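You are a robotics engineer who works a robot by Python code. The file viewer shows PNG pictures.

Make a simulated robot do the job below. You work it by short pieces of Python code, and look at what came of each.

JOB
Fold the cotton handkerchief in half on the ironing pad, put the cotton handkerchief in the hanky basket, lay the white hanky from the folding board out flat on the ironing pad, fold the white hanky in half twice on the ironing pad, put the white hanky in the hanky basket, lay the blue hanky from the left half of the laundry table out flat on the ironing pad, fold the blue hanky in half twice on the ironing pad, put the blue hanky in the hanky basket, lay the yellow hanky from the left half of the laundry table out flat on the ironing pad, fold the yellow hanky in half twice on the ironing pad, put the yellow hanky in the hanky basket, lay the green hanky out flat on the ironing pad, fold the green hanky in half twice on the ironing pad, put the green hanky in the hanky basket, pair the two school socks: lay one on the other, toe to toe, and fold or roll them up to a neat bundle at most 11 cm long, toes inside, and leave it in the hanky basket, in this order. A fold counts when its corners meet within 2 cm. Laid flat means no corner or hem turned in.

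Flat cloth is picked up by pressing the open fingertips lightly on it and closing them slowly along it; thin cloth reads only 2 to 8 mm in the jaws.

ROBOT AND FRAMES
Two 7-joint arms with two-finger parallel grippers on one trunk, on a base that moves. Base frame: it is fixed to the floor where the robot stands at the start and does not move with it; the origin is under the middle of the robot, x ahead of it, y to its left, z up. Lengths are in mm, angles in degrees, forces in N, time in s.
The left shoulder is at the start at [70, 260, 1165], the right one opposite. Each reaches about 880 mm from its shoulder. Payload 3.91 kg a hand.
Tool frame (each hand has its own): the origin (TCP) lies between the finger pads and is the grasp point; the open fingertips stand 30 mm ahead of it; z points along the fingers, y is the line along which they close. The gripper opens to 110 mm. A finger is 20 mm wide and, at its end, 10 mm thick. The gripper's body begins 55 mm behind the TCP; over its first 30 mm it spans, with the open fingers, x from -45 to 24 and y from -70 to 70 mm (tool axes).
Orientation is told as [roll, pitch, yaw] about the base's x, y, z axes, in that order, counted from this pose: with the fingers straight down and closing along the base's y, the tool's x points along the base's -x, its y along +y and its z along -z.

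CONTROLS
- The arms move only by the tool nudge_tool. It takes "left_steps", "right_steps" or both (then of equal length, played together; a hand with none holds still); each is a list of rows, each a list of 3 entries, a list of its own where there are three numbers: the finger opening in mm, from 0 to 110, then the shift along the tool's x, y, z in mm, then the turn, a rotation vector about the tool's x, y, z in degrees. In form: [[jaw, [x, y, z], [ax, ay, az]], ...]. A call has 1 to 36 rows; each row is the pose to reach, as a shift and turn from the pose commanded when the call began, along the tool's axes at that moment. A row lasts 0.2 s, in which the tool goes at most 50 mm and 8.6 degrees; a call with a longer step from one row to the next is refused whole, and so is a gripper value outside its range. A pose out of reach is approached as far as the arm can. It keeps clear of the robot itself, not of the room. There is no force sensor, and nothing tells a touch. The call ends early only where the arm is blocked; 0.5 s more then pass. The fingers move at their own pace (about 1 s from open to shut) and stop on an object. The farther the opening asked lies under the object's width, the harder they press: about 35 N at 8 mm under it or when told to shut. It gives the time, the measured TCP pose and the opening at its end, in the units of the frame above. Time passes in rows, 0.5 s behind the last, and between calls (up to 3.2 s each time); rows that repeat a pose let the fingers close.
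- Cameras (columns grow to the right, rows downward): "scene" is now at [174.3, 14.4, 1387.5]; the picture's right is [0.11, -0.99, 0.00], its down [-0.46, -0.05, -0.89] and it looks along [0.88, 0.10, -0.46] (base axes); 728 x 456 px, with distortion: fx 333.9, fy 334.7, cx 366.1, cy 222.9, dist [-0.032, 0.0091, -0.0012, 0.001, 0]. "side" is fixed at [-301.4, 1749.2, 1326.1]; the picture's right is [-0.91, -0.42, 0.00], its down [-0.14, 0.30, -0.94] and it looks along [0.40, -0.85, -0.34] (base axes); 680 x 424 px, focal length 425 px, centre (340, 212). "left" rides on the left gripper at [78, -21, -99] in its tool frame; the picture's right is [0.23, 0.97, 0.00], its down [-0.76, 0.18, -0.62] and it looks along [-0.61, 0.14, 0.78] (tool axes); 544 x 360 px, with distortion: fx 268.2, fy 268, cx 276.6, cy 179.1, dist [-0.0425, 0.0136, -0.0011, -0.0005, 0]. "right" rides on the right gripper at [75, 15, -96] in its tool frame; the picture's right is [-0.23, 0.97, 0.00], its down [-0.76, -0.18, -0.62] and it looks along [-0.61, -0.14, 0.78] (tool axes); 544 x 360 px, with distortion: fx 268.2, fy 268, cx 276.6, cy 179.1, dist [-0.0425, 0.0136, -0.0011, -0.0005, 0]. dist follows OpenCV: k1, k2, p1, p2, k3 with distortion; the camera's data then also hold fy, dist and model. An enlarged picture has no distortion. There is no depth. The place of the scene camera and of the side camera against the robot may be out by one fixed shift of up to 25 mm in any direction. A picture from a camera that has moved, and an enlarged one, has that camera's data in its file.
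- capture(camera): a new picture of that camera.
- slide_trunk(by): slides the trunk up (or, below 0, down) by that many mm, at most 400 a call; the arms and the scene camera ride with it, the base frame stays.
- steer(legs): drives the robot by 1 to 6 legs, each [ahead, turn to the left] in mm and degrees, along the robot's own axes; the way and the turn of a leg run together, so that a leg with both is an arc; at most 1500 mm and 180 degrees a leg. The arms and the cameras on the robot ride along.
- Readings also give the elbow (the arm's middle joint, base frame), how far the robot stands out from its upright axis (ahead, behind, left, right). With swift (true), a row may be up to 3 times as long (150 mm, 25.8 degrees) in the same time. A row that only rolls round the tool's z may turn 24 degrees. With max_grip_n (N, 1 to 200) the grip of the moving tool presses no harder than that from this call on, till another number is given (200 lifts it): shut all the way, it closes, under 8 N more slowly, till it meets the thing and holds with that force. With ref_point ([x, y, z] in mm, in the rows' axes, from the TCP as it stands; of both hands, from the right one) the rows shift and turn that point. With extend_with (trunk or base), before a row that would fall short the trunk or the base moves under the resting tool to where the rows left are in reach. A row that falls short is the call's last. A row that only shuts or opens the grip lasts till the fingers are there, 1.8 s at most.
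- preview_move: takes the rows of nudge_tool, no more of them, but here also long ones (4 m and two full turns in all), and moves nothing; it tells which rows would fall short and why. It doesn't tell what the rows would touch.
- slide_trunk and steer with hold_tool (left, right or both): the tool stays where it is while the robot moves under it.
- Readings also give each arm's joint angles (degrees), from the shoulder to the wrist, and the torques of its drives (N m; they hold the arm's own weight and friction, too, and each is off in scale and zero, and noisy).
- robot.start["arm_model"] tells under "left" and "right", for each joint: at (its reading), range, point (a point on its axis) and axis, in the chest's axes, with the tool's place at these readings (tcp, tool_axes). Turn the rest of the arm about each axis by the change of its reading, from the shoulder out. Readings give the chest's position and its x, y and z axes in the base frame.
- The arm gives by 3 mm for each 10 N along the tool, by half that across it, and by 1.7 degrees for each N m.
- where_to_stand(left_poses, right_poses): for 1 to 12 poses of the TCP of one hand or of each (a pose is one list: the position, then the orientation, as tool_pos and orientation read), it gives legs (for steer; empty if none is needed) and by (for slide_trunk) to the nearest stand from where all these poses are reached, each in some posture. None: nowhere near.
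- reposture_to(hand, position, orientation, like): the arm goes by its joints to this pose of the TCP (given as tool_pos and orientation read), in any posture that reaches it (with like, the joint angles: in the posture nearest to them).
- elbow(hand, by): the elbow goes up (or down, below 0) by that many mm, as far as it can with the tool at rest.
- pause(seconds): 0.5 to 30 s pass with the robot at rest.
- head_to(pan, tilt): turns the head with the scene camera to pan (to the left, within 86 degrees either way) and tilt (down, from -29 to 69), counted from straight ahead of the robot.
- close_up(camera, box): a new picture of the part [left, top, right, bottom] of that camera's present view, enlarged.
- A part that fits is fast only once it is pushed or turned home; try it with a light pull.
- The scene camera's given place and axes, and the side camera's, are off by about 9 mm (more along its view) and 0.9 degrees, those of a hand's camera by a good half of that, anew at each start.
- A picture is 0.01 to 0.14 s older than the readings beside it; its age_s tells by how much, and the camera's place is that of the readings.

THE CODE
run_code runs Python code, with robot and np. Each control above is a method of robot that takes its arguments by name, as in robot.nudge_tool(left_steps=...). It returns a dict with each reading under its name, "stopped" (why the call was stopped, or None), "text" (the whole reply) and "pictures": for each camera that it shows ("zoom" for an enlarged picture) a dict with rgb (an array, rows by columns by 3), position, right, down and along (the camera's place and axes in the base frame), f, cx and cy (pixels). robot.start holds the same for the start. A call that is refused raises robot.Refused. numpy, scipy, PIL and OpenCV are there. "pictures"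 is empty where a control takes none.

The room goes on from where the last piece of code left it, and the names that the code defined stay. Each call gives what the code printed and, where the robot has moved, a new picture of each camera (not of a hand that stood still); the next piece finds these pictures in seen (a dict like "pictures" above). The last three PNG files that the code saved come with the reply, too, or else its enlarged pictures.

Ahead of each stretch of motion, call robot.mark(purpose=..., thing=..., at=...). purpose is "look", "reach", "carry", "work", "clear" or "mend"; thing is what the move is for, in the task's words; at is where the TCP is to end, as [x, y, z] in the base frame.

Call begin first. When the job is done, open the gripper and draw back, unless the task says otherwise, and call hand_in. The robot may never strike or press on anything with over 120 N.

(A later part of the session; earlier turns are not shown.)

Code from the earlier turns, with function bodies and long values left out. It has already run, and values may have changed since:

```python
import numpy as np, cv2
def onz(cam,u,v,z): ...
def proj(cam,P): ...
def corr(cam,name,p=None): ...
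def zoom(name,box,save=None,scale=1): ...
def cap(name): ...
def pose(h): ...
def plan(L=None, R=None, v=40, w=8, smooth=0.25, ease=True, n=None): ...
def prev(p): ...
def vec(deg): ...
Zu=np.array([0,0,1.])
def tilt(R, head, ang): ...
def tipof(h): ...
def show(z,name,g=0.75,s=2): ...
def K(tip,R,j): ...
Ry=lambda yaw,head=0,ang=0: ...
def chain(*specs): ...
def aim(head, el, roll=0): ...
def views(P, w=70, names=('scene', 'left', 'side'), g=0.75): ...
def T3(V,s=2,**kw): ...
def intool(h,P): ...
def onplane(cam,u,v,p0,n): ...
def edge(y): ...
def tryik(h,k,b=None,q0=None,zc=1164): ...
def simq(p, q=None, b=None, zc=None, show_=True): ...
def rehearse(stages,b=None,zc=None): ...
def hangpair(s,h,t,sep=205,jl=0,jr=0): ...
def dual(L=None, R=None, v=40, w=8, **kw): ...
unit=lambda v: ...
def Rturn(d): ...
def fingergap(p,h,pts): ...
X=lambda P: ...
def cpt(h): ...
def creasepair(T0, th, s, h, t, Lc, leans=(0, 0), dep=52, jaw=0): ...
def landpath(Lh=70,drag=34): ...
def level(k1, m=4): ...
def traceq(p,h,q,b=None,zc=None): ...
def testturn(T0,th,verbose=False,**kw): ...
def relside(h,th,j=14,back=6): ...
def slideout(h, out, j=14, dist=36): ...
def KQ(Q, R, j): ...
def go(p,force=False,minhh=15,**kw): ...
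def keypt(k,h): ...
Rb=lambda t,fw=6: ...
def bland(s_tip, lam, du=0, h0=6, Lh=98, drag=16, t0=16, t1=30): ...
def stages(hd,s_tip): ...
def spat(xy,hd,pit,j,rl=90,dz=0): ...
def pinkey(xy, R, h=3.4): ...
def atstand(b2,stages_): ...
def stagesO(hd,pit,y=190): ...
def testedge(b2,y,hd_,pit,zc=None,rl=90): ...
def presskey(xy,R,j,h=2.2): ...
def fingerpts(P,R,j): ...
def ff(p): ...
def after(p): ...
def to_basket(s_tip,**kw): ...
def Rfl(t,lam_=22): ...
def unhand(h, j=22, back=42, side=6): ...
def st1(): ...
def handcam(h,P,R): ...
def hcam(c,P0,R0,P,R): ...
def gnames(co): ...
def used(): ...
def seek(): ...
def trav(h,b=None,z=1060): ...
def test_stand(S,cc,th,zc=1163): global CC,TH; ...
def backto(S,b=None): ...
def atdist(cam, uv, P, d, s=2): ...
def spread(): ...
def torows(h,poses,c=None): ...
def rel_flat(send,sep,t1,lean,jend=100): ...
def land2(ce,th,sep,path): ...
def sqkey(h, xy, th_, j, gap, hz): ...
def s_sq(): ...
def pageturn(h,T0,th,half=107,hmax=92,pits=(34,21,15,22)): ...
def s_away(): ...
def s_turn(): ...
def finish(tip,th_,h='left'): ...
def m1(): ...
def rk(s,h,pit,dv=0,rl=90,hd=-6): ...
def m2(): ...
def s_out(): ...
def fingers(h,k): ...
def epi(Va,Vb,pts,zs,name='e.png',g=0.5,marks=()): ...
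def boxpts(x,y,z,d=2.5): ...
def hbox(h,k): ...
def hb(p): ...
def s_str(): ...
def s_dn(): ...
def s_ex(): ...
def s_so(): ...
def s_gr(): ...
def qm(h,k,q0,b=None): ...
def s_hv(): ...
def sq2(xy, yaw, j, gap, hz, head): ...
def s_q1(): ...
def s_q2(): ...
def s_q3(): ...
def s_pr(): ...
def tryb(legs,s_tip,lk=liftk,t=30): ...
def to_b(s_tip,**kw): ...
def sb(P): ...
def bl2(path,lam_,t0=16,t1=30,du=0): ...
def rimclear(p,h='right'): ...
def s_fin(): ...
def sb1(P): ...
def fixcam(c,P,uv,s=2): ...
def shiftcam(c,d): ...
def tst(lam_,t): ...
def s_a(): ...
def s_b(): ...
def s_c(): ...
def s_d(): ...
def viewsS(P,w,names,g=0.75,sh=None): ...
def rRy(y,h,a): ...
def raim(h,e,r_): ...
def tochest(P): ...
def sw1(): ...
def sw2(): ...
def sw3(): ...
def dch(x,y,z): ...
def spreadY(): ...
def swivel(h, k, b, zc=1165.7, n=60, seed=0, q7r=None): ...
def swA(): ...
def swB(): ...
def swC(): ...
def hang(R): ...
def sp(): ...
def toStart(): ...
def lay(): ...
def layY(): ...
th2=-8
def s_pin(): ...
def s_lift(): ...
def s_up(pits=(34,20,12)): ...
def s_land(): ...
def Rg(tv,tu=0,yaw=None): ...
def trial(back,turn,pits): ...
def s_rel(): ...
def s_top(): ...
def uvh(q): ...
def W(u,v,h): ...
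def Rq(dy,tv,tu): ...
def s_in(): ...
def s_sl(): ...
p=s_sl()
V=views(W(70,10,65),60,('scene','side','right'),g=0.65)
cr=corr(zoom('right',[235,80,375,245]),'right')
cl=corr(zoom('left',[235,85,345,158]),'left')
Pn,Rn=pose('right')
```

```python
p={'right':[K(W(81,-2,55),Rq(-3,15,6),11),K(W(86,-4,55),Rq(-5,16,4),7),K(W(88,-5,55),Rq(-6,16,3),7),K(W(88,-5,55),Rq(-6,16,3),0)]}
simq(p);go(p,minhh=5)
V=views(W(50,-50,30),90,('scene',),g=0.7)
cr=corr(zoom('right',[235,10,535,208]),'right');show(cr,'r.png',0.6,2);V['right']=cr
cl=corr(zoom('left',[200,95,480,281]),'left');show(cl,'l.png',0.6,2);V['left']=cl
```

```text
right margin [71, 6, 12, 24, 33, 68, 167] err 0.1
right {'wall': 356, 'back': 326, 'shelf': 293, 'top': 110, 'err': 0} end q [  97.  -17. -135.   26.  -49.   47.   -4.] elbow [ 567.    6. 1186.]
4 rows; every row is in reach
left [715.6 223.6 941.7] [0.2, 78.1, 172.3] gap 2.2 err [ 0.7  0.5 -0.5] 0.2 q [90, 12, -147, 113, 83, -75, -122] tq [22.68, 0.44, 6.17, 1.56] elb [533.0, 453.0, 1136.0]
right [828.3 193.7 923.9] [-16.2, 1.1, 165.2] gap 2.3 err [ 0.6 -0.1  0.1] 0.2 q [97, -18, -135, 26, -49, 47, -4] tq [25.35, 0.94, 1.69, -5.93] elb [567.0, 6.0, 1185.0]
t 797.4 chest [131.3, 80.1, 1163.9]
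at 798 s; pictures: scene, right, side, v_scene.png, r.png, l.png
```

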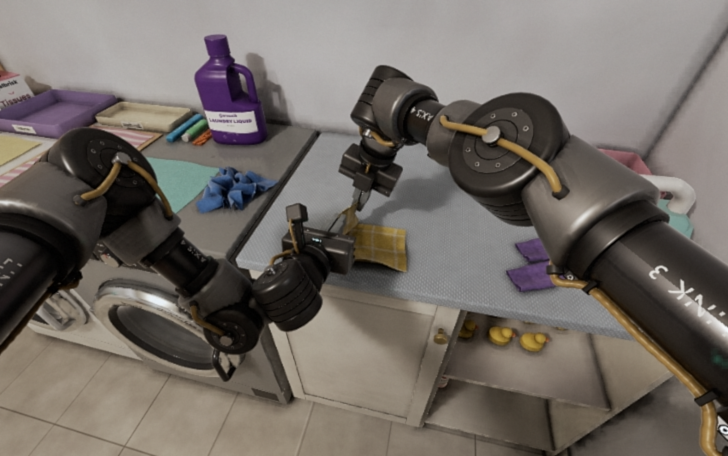

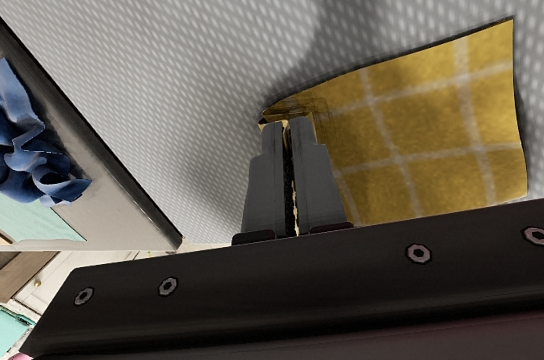

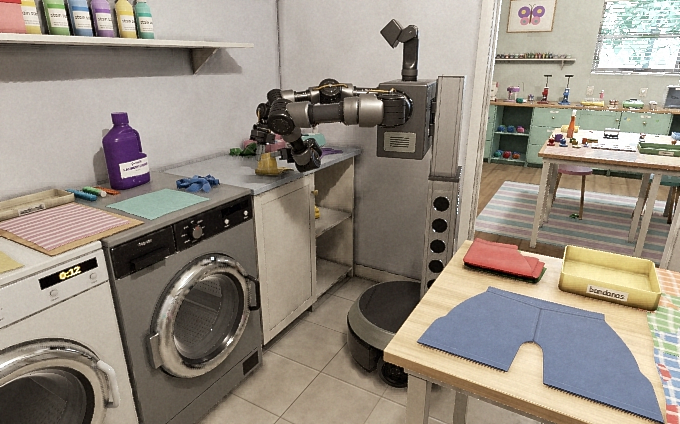

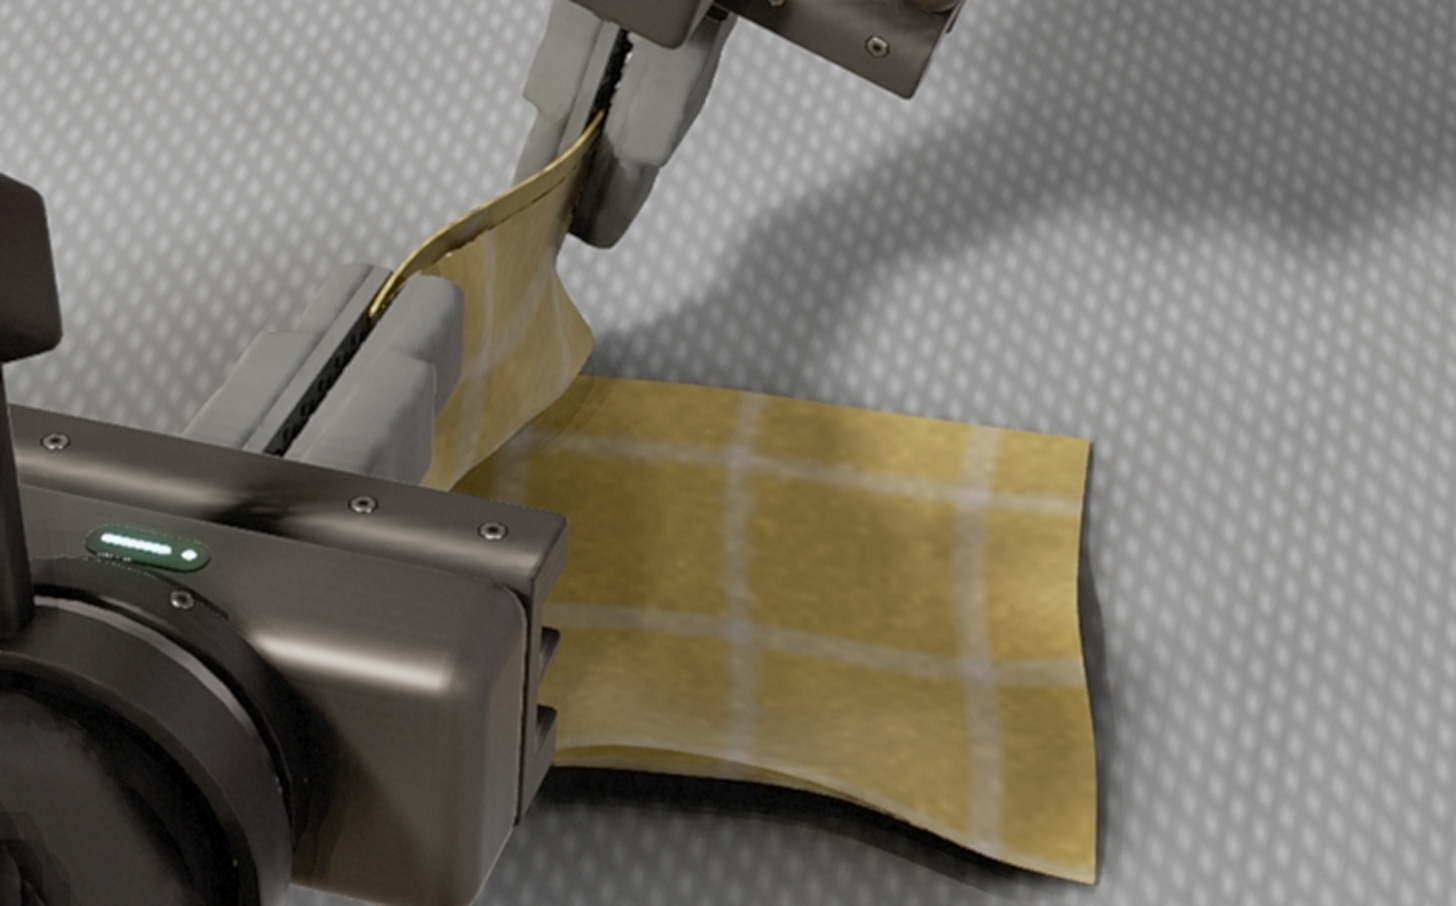

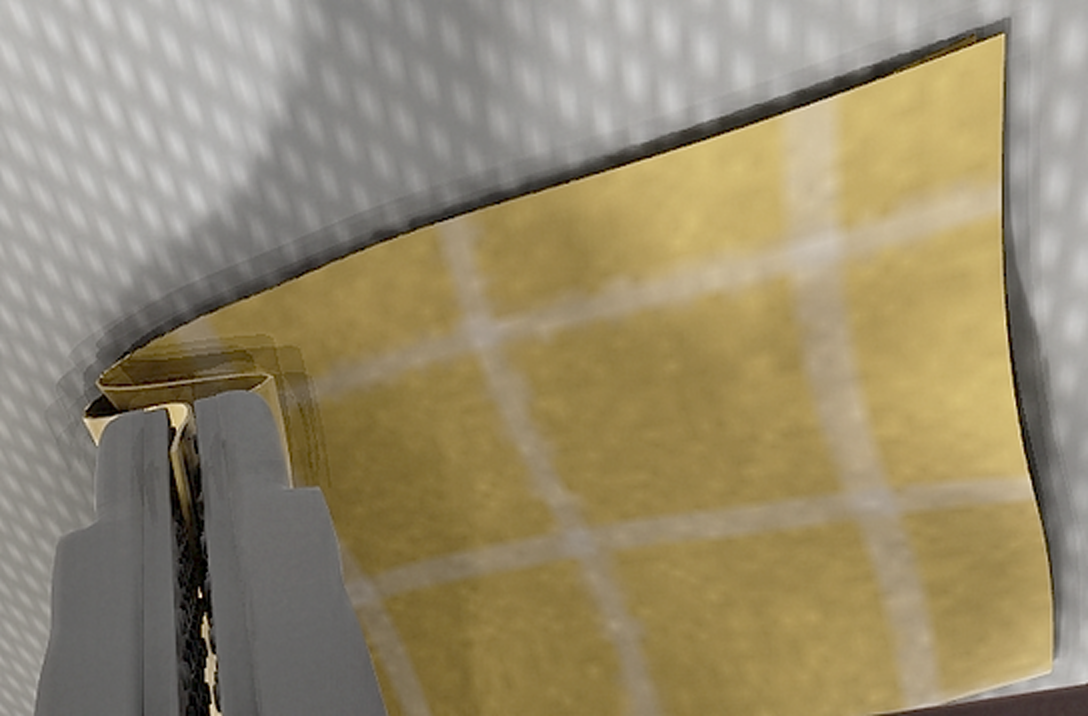

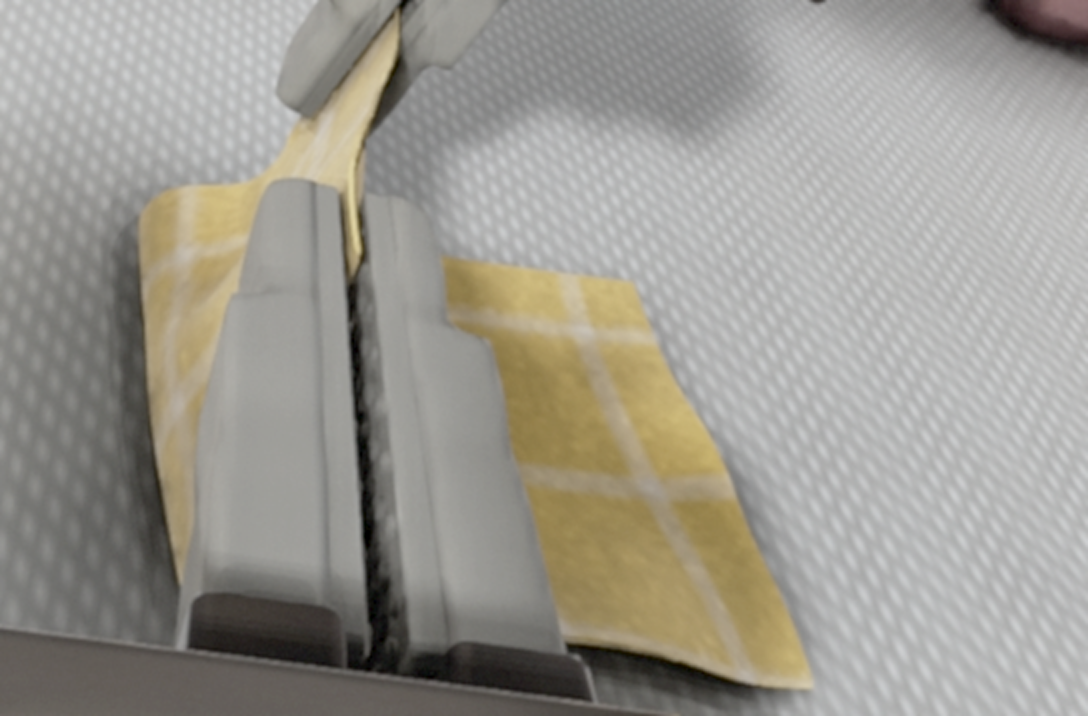

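```python
for nm,kw in[('far R',dict(scene=(1090,440),right=(1004,33),left=(634,281))),('crease R',dict(scene=(1095,883),left=(813,688),right=(1051,668))),('lip',dict(scene=(735,752),left=(575,628)))]:
    q,e=T3(V,**kw);print(nm,q,e,uvh(q))
print('low far R',uvh(onz(cr,975/2,35/2,841)))
Pn,Rn=pose('right')
print('hem enters right fingers',[(intool('right',x)) for x in [T3(V,scene=(602,115),left=(398,10))[0]]])
print('corner', [intool('right',Pn+Rn@np.array([x,0,z])).tolist()+(proj(cr,np.array([Pn+Rn@np.array([x,0,z])]))*2).round(0).tolist() for x,z in[(10,30),(10,20),(10,10),(15,10),(15,15),(10,5)]])
print(uvh(tipof('left')),uvh(tipof('right')),hang(Rn))
```

```text
far R [831.   92.1 841.9] [0.2, 1.4, 1.3] [ 104. -114.    2.]
crease R [711.6  85.4 840.8] [0.3, 1.4, 1.2] [ -13. -137.    1.]
lip [715.7 153.4 863.1] [1.4, 1.4] [-19. -69.  23.]
low far R [ 105. -109.    1.]
hem enters right fingers [array([-10.7,   1. ,  -5.2])]
corner [[10.0, -0.0, 30.0, [179.0, 408.0]], [10.0, 0.0, 20.0, [182.0, 442.0]], [10.0, 0.0, 10.0, [184.0, 481.0]], [15.0, 0.0, 10.0, [176.0, 446.0]], [15.0, -0.0, 15.0, [175.0, 427.0]], [10.0, -0.0, 5.0, [186.0, 503.0]]]
[ 0.  0. 96.] [88. -5. 55.] (-44, 16)
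at 798 s; pictures: none, as the robot has not moved
```

```python
th3=th2+11.3;u3=vec(th3);v3=vec(th3+90);CF=W(104.5,-112,0)
def W3(u,v,h): return CF+u3*u+v3*v+Zu*h
def R3(dy,tv,tu): return tilt(tilt(Ry(th3+180+dy),th3,tu),th3+90,tv)
def uv3(q): return np.array([(q-CF)@u3,(q-CF)@v3,q[2]-840]).round(1)
def s_ov(): return plan(L=[K(W3(-88,76,80),aim(th2+3,-21,36),0),K(W3(-96,30,48),aim(th2+5,-32,70),0)],R=[K(W3(2,73,60),R3(-9,28,12),0),K(W3(-1,43,39),R3(-3,38,18),0)],v=16,w=7)
def s_dn(): return plan(L=[K(W3(-99,16,28),aim(th2+6,-38,85),0),K(W3(-100,12,17),aim(th2+6,-41,90),0)],R=[K(W3(-2,33,25),R3(0,41,20),0),K(W3(-2,30,14.5),R3(0,42,21),0)],v=12,w=6)
rehearse([('over',s_ov),('down',s_dn)]);p=chain(s_ov,s_dn);print(hb(p),[round(np.linalg.norm(a[0]+30*a[1][:,2]-b[0]-30*b[1][:,2])) for a,b in zip(p['left'],p['right'])]);_=prev(p)
print([hbox(h,p[h][-1])[:,2].min().round(1) for h in p])
```

```text
over 12 rows, hh 47
left {'wall': 550, 'back': 544, 'shelf': 484, 'top': 47, 'err': 0} end q [  53.   10.  -73.  106.  -11.  -87. -172.] elbow [468. 421. 942.]
right {'wall': 231, 'back': 326, 'shelf': 283, 'top': 45, 'err': 0} end q [  92.   19. -108.   76.  -32.    6.  -16.] elbow [ 608. -222. 1165.]
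   left margin [80, 33, 1, 30, 7, 28, 0] err 0.5
   right margin [72, 9, 19, 29, 32, 75, 156] err 0.3
down 5 rows, hh 29
left {'wall': 518, 'back': 530, 'shelf': 499, 'top': 42, 'err': 0} end q [  44.   -1.  -51.   97.  -53.  -90. -172.] elbow [449. 351. 907.]
right {'wall': 206, 'back': 342, 'shelf': 334, 'top': 11, 'err': 0} end q [  87.   23. -109.   79.  -24.    1.  -21.] elbow [ 603. -247. 1138.]
   left margin [110, 22, 78, 39, 31, 25, 0] err 0.3
   right margin [79, 43, 38, 65, 53, 110, 151] err 0.2
nearest at end [712.  76. 966.] [737.  71. 974.]
[50, 51, 52, 54, 53, 53, 51, 49, 47, 45, 43, 42, 41, 39, 33, 29, 26] [96, 95, 94, 93, 93, 92, 93, 93, 94, 95, 96, 96, 97, 98, 98, 99, 100]
17 rows; every row is in reach
[np.float64(844.5), np.float64(848.7)]
at 798 s; pictures: scene, side
```

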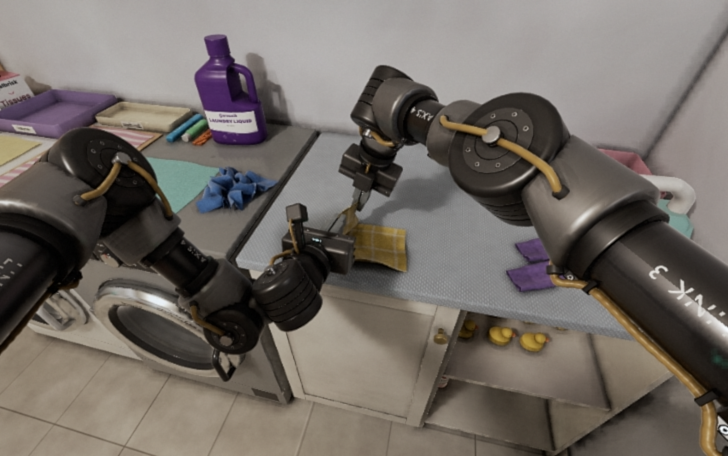

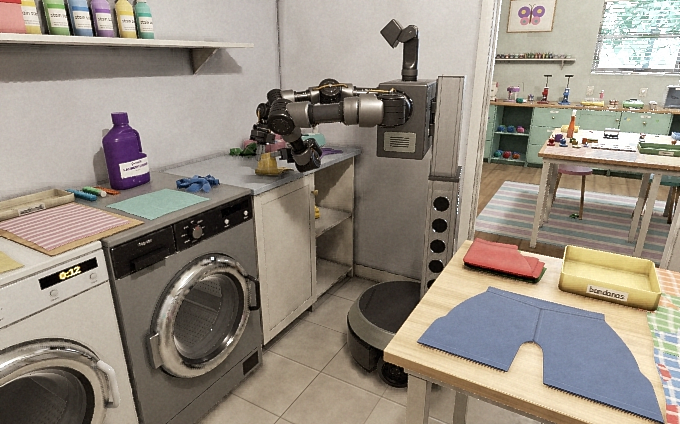

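```python
p=s_ov()
robot.mark(purpose='work',thing='yellow hanky: second fold',at=[float(x) for x in p['left'][-1][0].round(0)])
go(p,minhh=10)
V=views(W3(-50,55,25),85,('scene','side'),g=0.7)
cr=corr(zoom('right',[200,60,480,245]),'right');show(cr,'r.png',0.6,2);V['right']=cr
```

```text
left {'wall': 550, 'back': 544, 'shelf': 484, 'top': 47, 'err': 0} end q [  53.   10.  -73.  106.  -11.  -87. -172.] elbow [468. 421. 942.]
right {'wall': 231, 'back': 326, 'shelf': 283, 'top': 45, 'err': 0} end q [  92.   19. -108.   76.  -32.    6.  -16.] elbow [ 608. -222. 1165.]
12 rows; every row is in reach
left [709.9 119.4 903.5] [-56.6, 16.8, 98.1] gap 2.3 err [ 1.   0.1 -0.4] 0.3 q [53, 10, -72, 106, -16, -87, -167] tq [18.58, -3.77, 7.26, 5.21] elb [470.0, 420.0, 944.0]
right [820.1 118.2 900.9] [-39.9, 12.0, 169.4] gap 2.3 err [-0.1 -0.1 -0.6] 0.3 q [91, 19, -108, 76, -32, 5, -16] tq [26.23, -0.72, 8.18, -2.64] elb [608.0, -223.0, 1164.0]
t 800.4 chest [131.2, 80.0, 1164.3]
at 801 s; pictures: scene, right, left, side, v_scene.png, v_side.png, r.png
```

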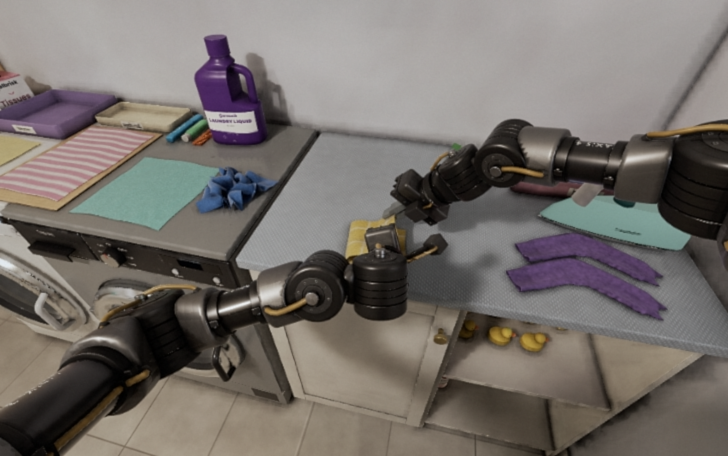

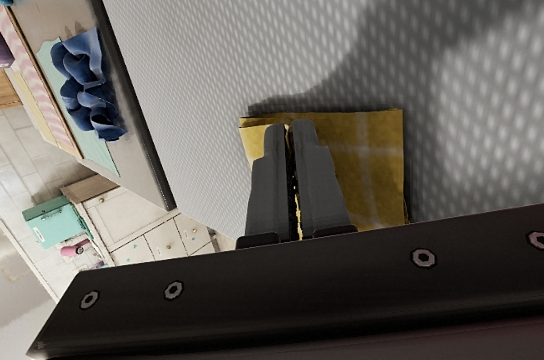

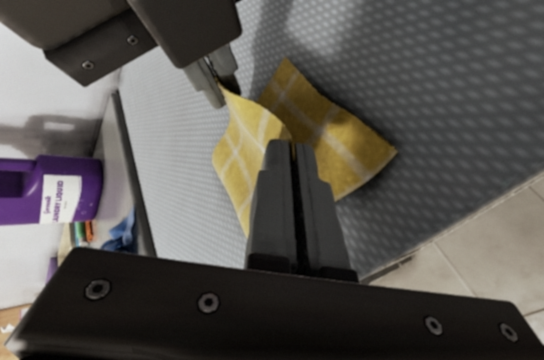

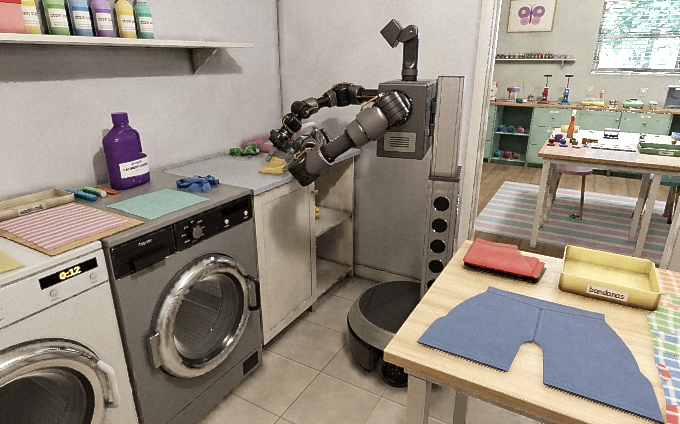

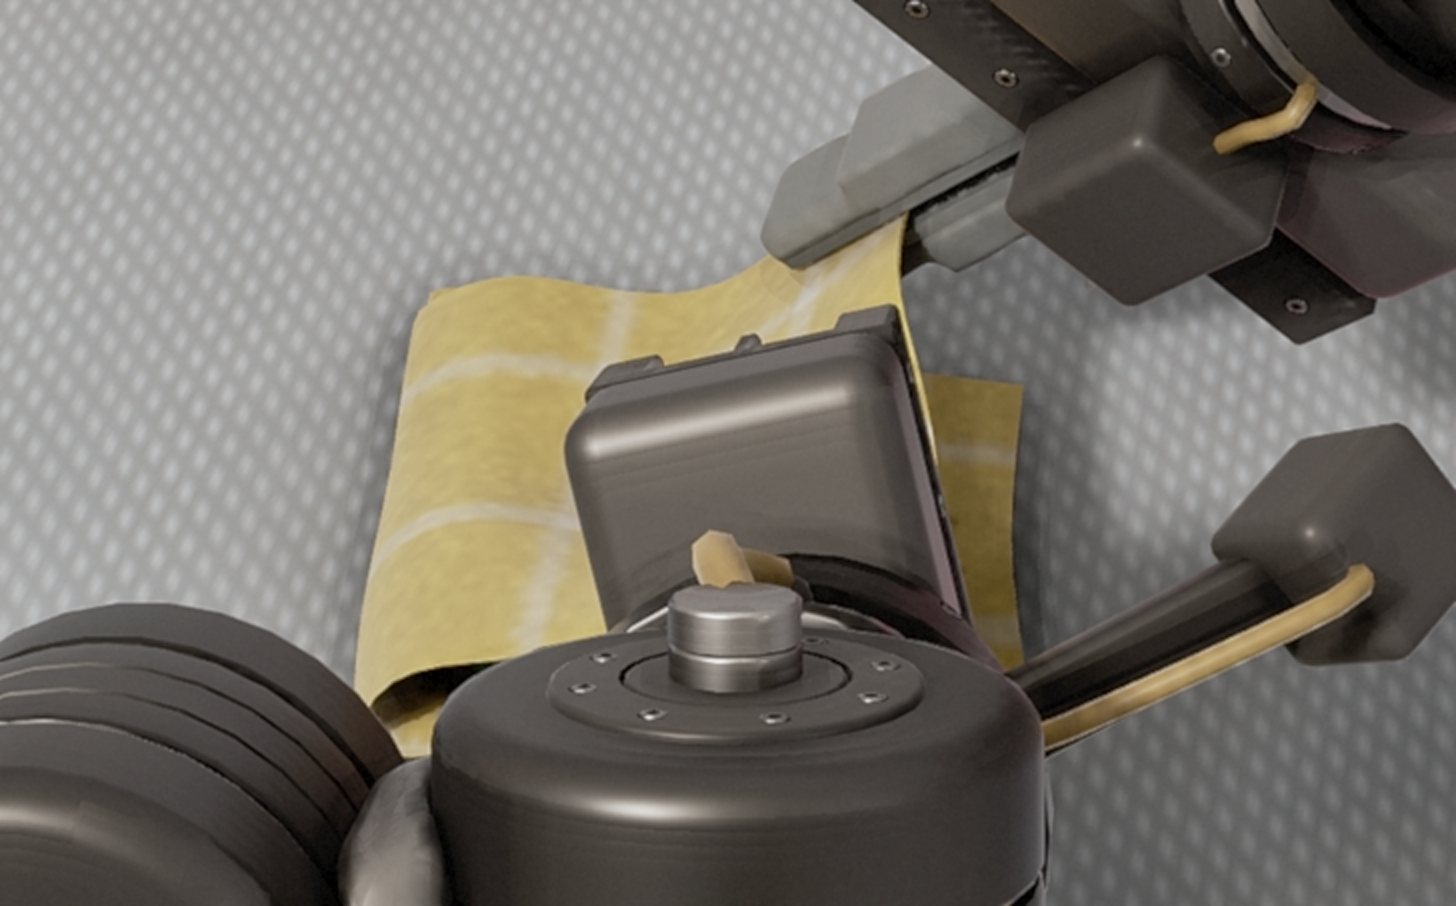

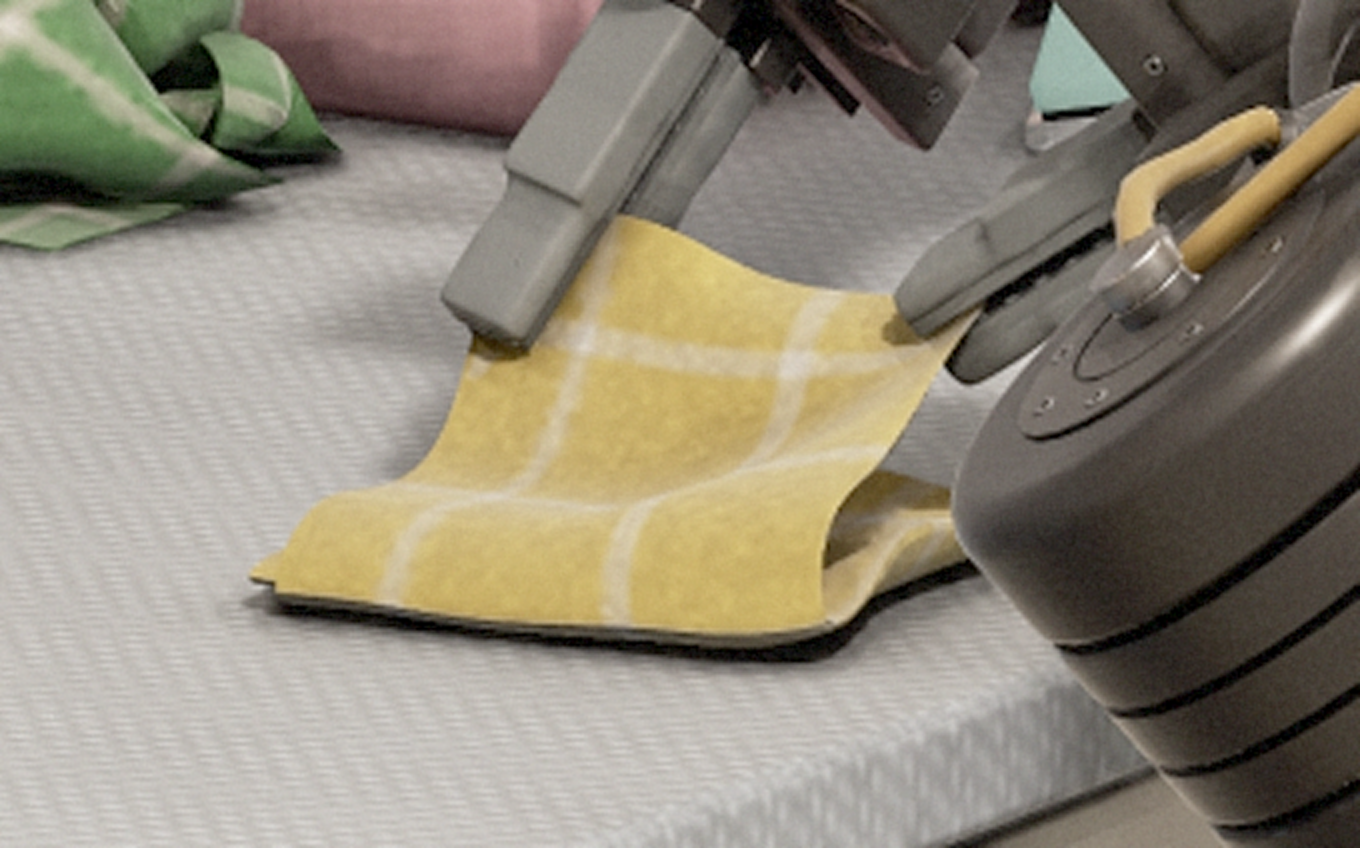

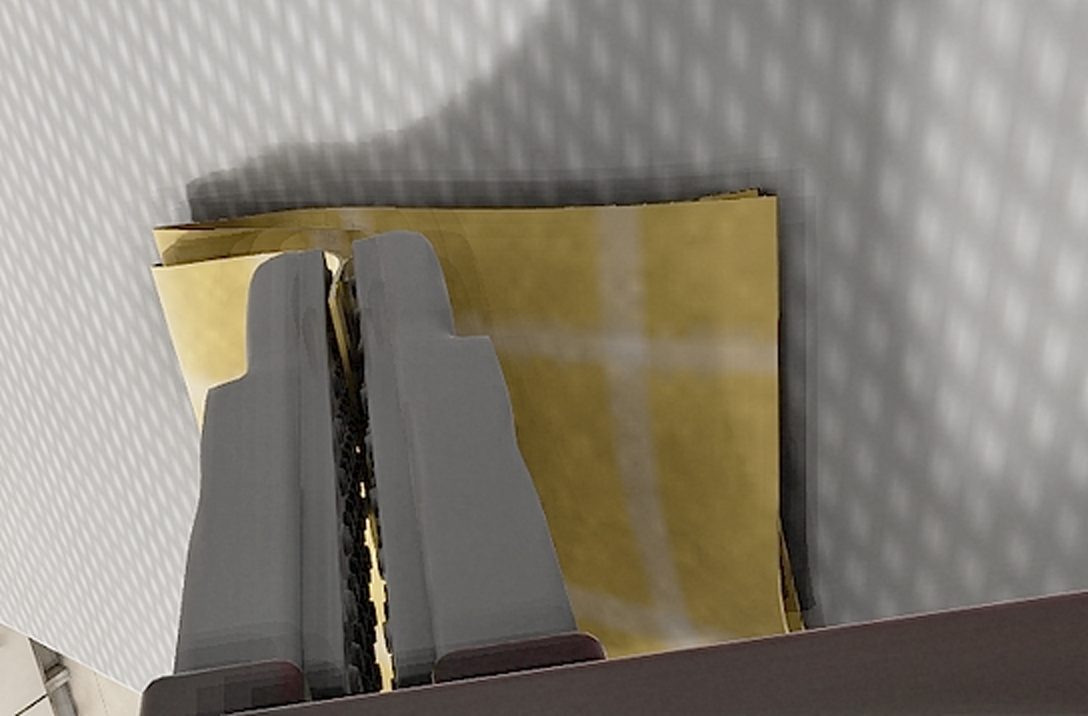

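```python
cl=cap('left')
print('far',T3(V,scene=(1023,383),right=(777,196)),uv3(T3(V,scene=(1023,383),right=(777,196))[0]),'low',uv3(onz(cr,758/2,188/2,841)),'crease',uv3(onz(cl,398,151,841)),uv3(onz(cl,286,57.5,842)))
```

```text
far (array([832. ,  92.2, 841.7]), [0.3, 0.3]) [ 0.  -1.4  1.7] low [1.3 1.5 1. ] crease [-120.6   -2.3    1. ] [-3.8 -1.7  2. ]
at 801 s; pictures: none, as the robot has not moved
```

```python
def s_dn(): return plan(L=[K(W3(-100,16,28),aim(th2+6,-38,85),0),K(W3(-101,11,17),aim(th2+6,-41,90),0)],R=[K(W3(-2,32,26),R3(0,41,20),0),K(W3(-2,28.5,16),R3(0,42,21),0)],v=12,w=6)
go(s_dn(),minhh=10)
p=slideout('right',unit(u3-0.35*v3),12,40)
robot.mark(purpose='clear',thing='yellow hanky: far corners',at=[float(x) for x in p['right'][-1][0].round(0)])
go(p,minhh=10)
V=views(W3(-20,30,10),55,('scene','side','right'),g=0.65)
```

```text
left {'wall': 517, 'back': 531, 'shelf': 499, 'top': 42, 'err': 0} end q [  44.   -1.  -51.   97.  -53.  -90. -172.] elbow [449. 350. 907.]
right {'wall': 204, 'back': 342, 'shelf': 334, 'top': 12, 'err': 0} end q [  87.   23. -108.   79.  -25.    1.  -21.] elbow [ 602. -249. 1138.]
5 rows; every row is in reach
left [709.6 100.7 877.2] [-49.0, 0.0, 88.2] gap 2.5 err [1.8 1.2 0.5] 0.2 q [44, -1, -52, 97, -51, -90, -173] tq [18.2, -7.29, 4.31, 6.2] elb [449.0, 351.0, 907.0]
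right [817.3 102.3 876.2] [-43.8, 15.4, 169.0] gap 2.3 err [-1.3 -0.3 -0.6] 0.2 q [87, 24, -108, 79, -25, 1, -21] tq [26.19, 0.2, 8.7, -3.02] elb [602.0, -250.0, 1138.0]
t 802.2 chest [131.3, 79.9, 1164.3]
right {'wall': 206, 'back': 307, 'shelf': 338, 'top': 16, 'err': 0} end q [  88.   21. -108.   68.  -25.    9.  -24.] elbow [ 606. -232. 1139.]
4 rows; every row is in reach
left [707.8  99.3 876.2] [-48.8, 0.1, 88.0] gap 2.2 err [-0.  -0.2 -0.5] 0.2 q [44, -1, -51, 97, -52, -90, -173] tq [20.47, -4.99, 5.32, 5.95] elb [447.0, 350.0, 905.0]
right [857.3  95.2 883.3] [-43.8, 15.3, 169.1] gap 12.4 err [ 0.5 -0.   0.1] 0.3 q [88, 20, -108, 68, -26, 9, -24] tq [26.16, 0.1, 7.53, -1.41] elb [606.0, -231.0, 1139.0]
t 803.6 chest [131.3, 79.8, 1164.2]
at 804 s; pictures: scene, right, left, side, v_scene.png, v_side.png, v_right.png
```

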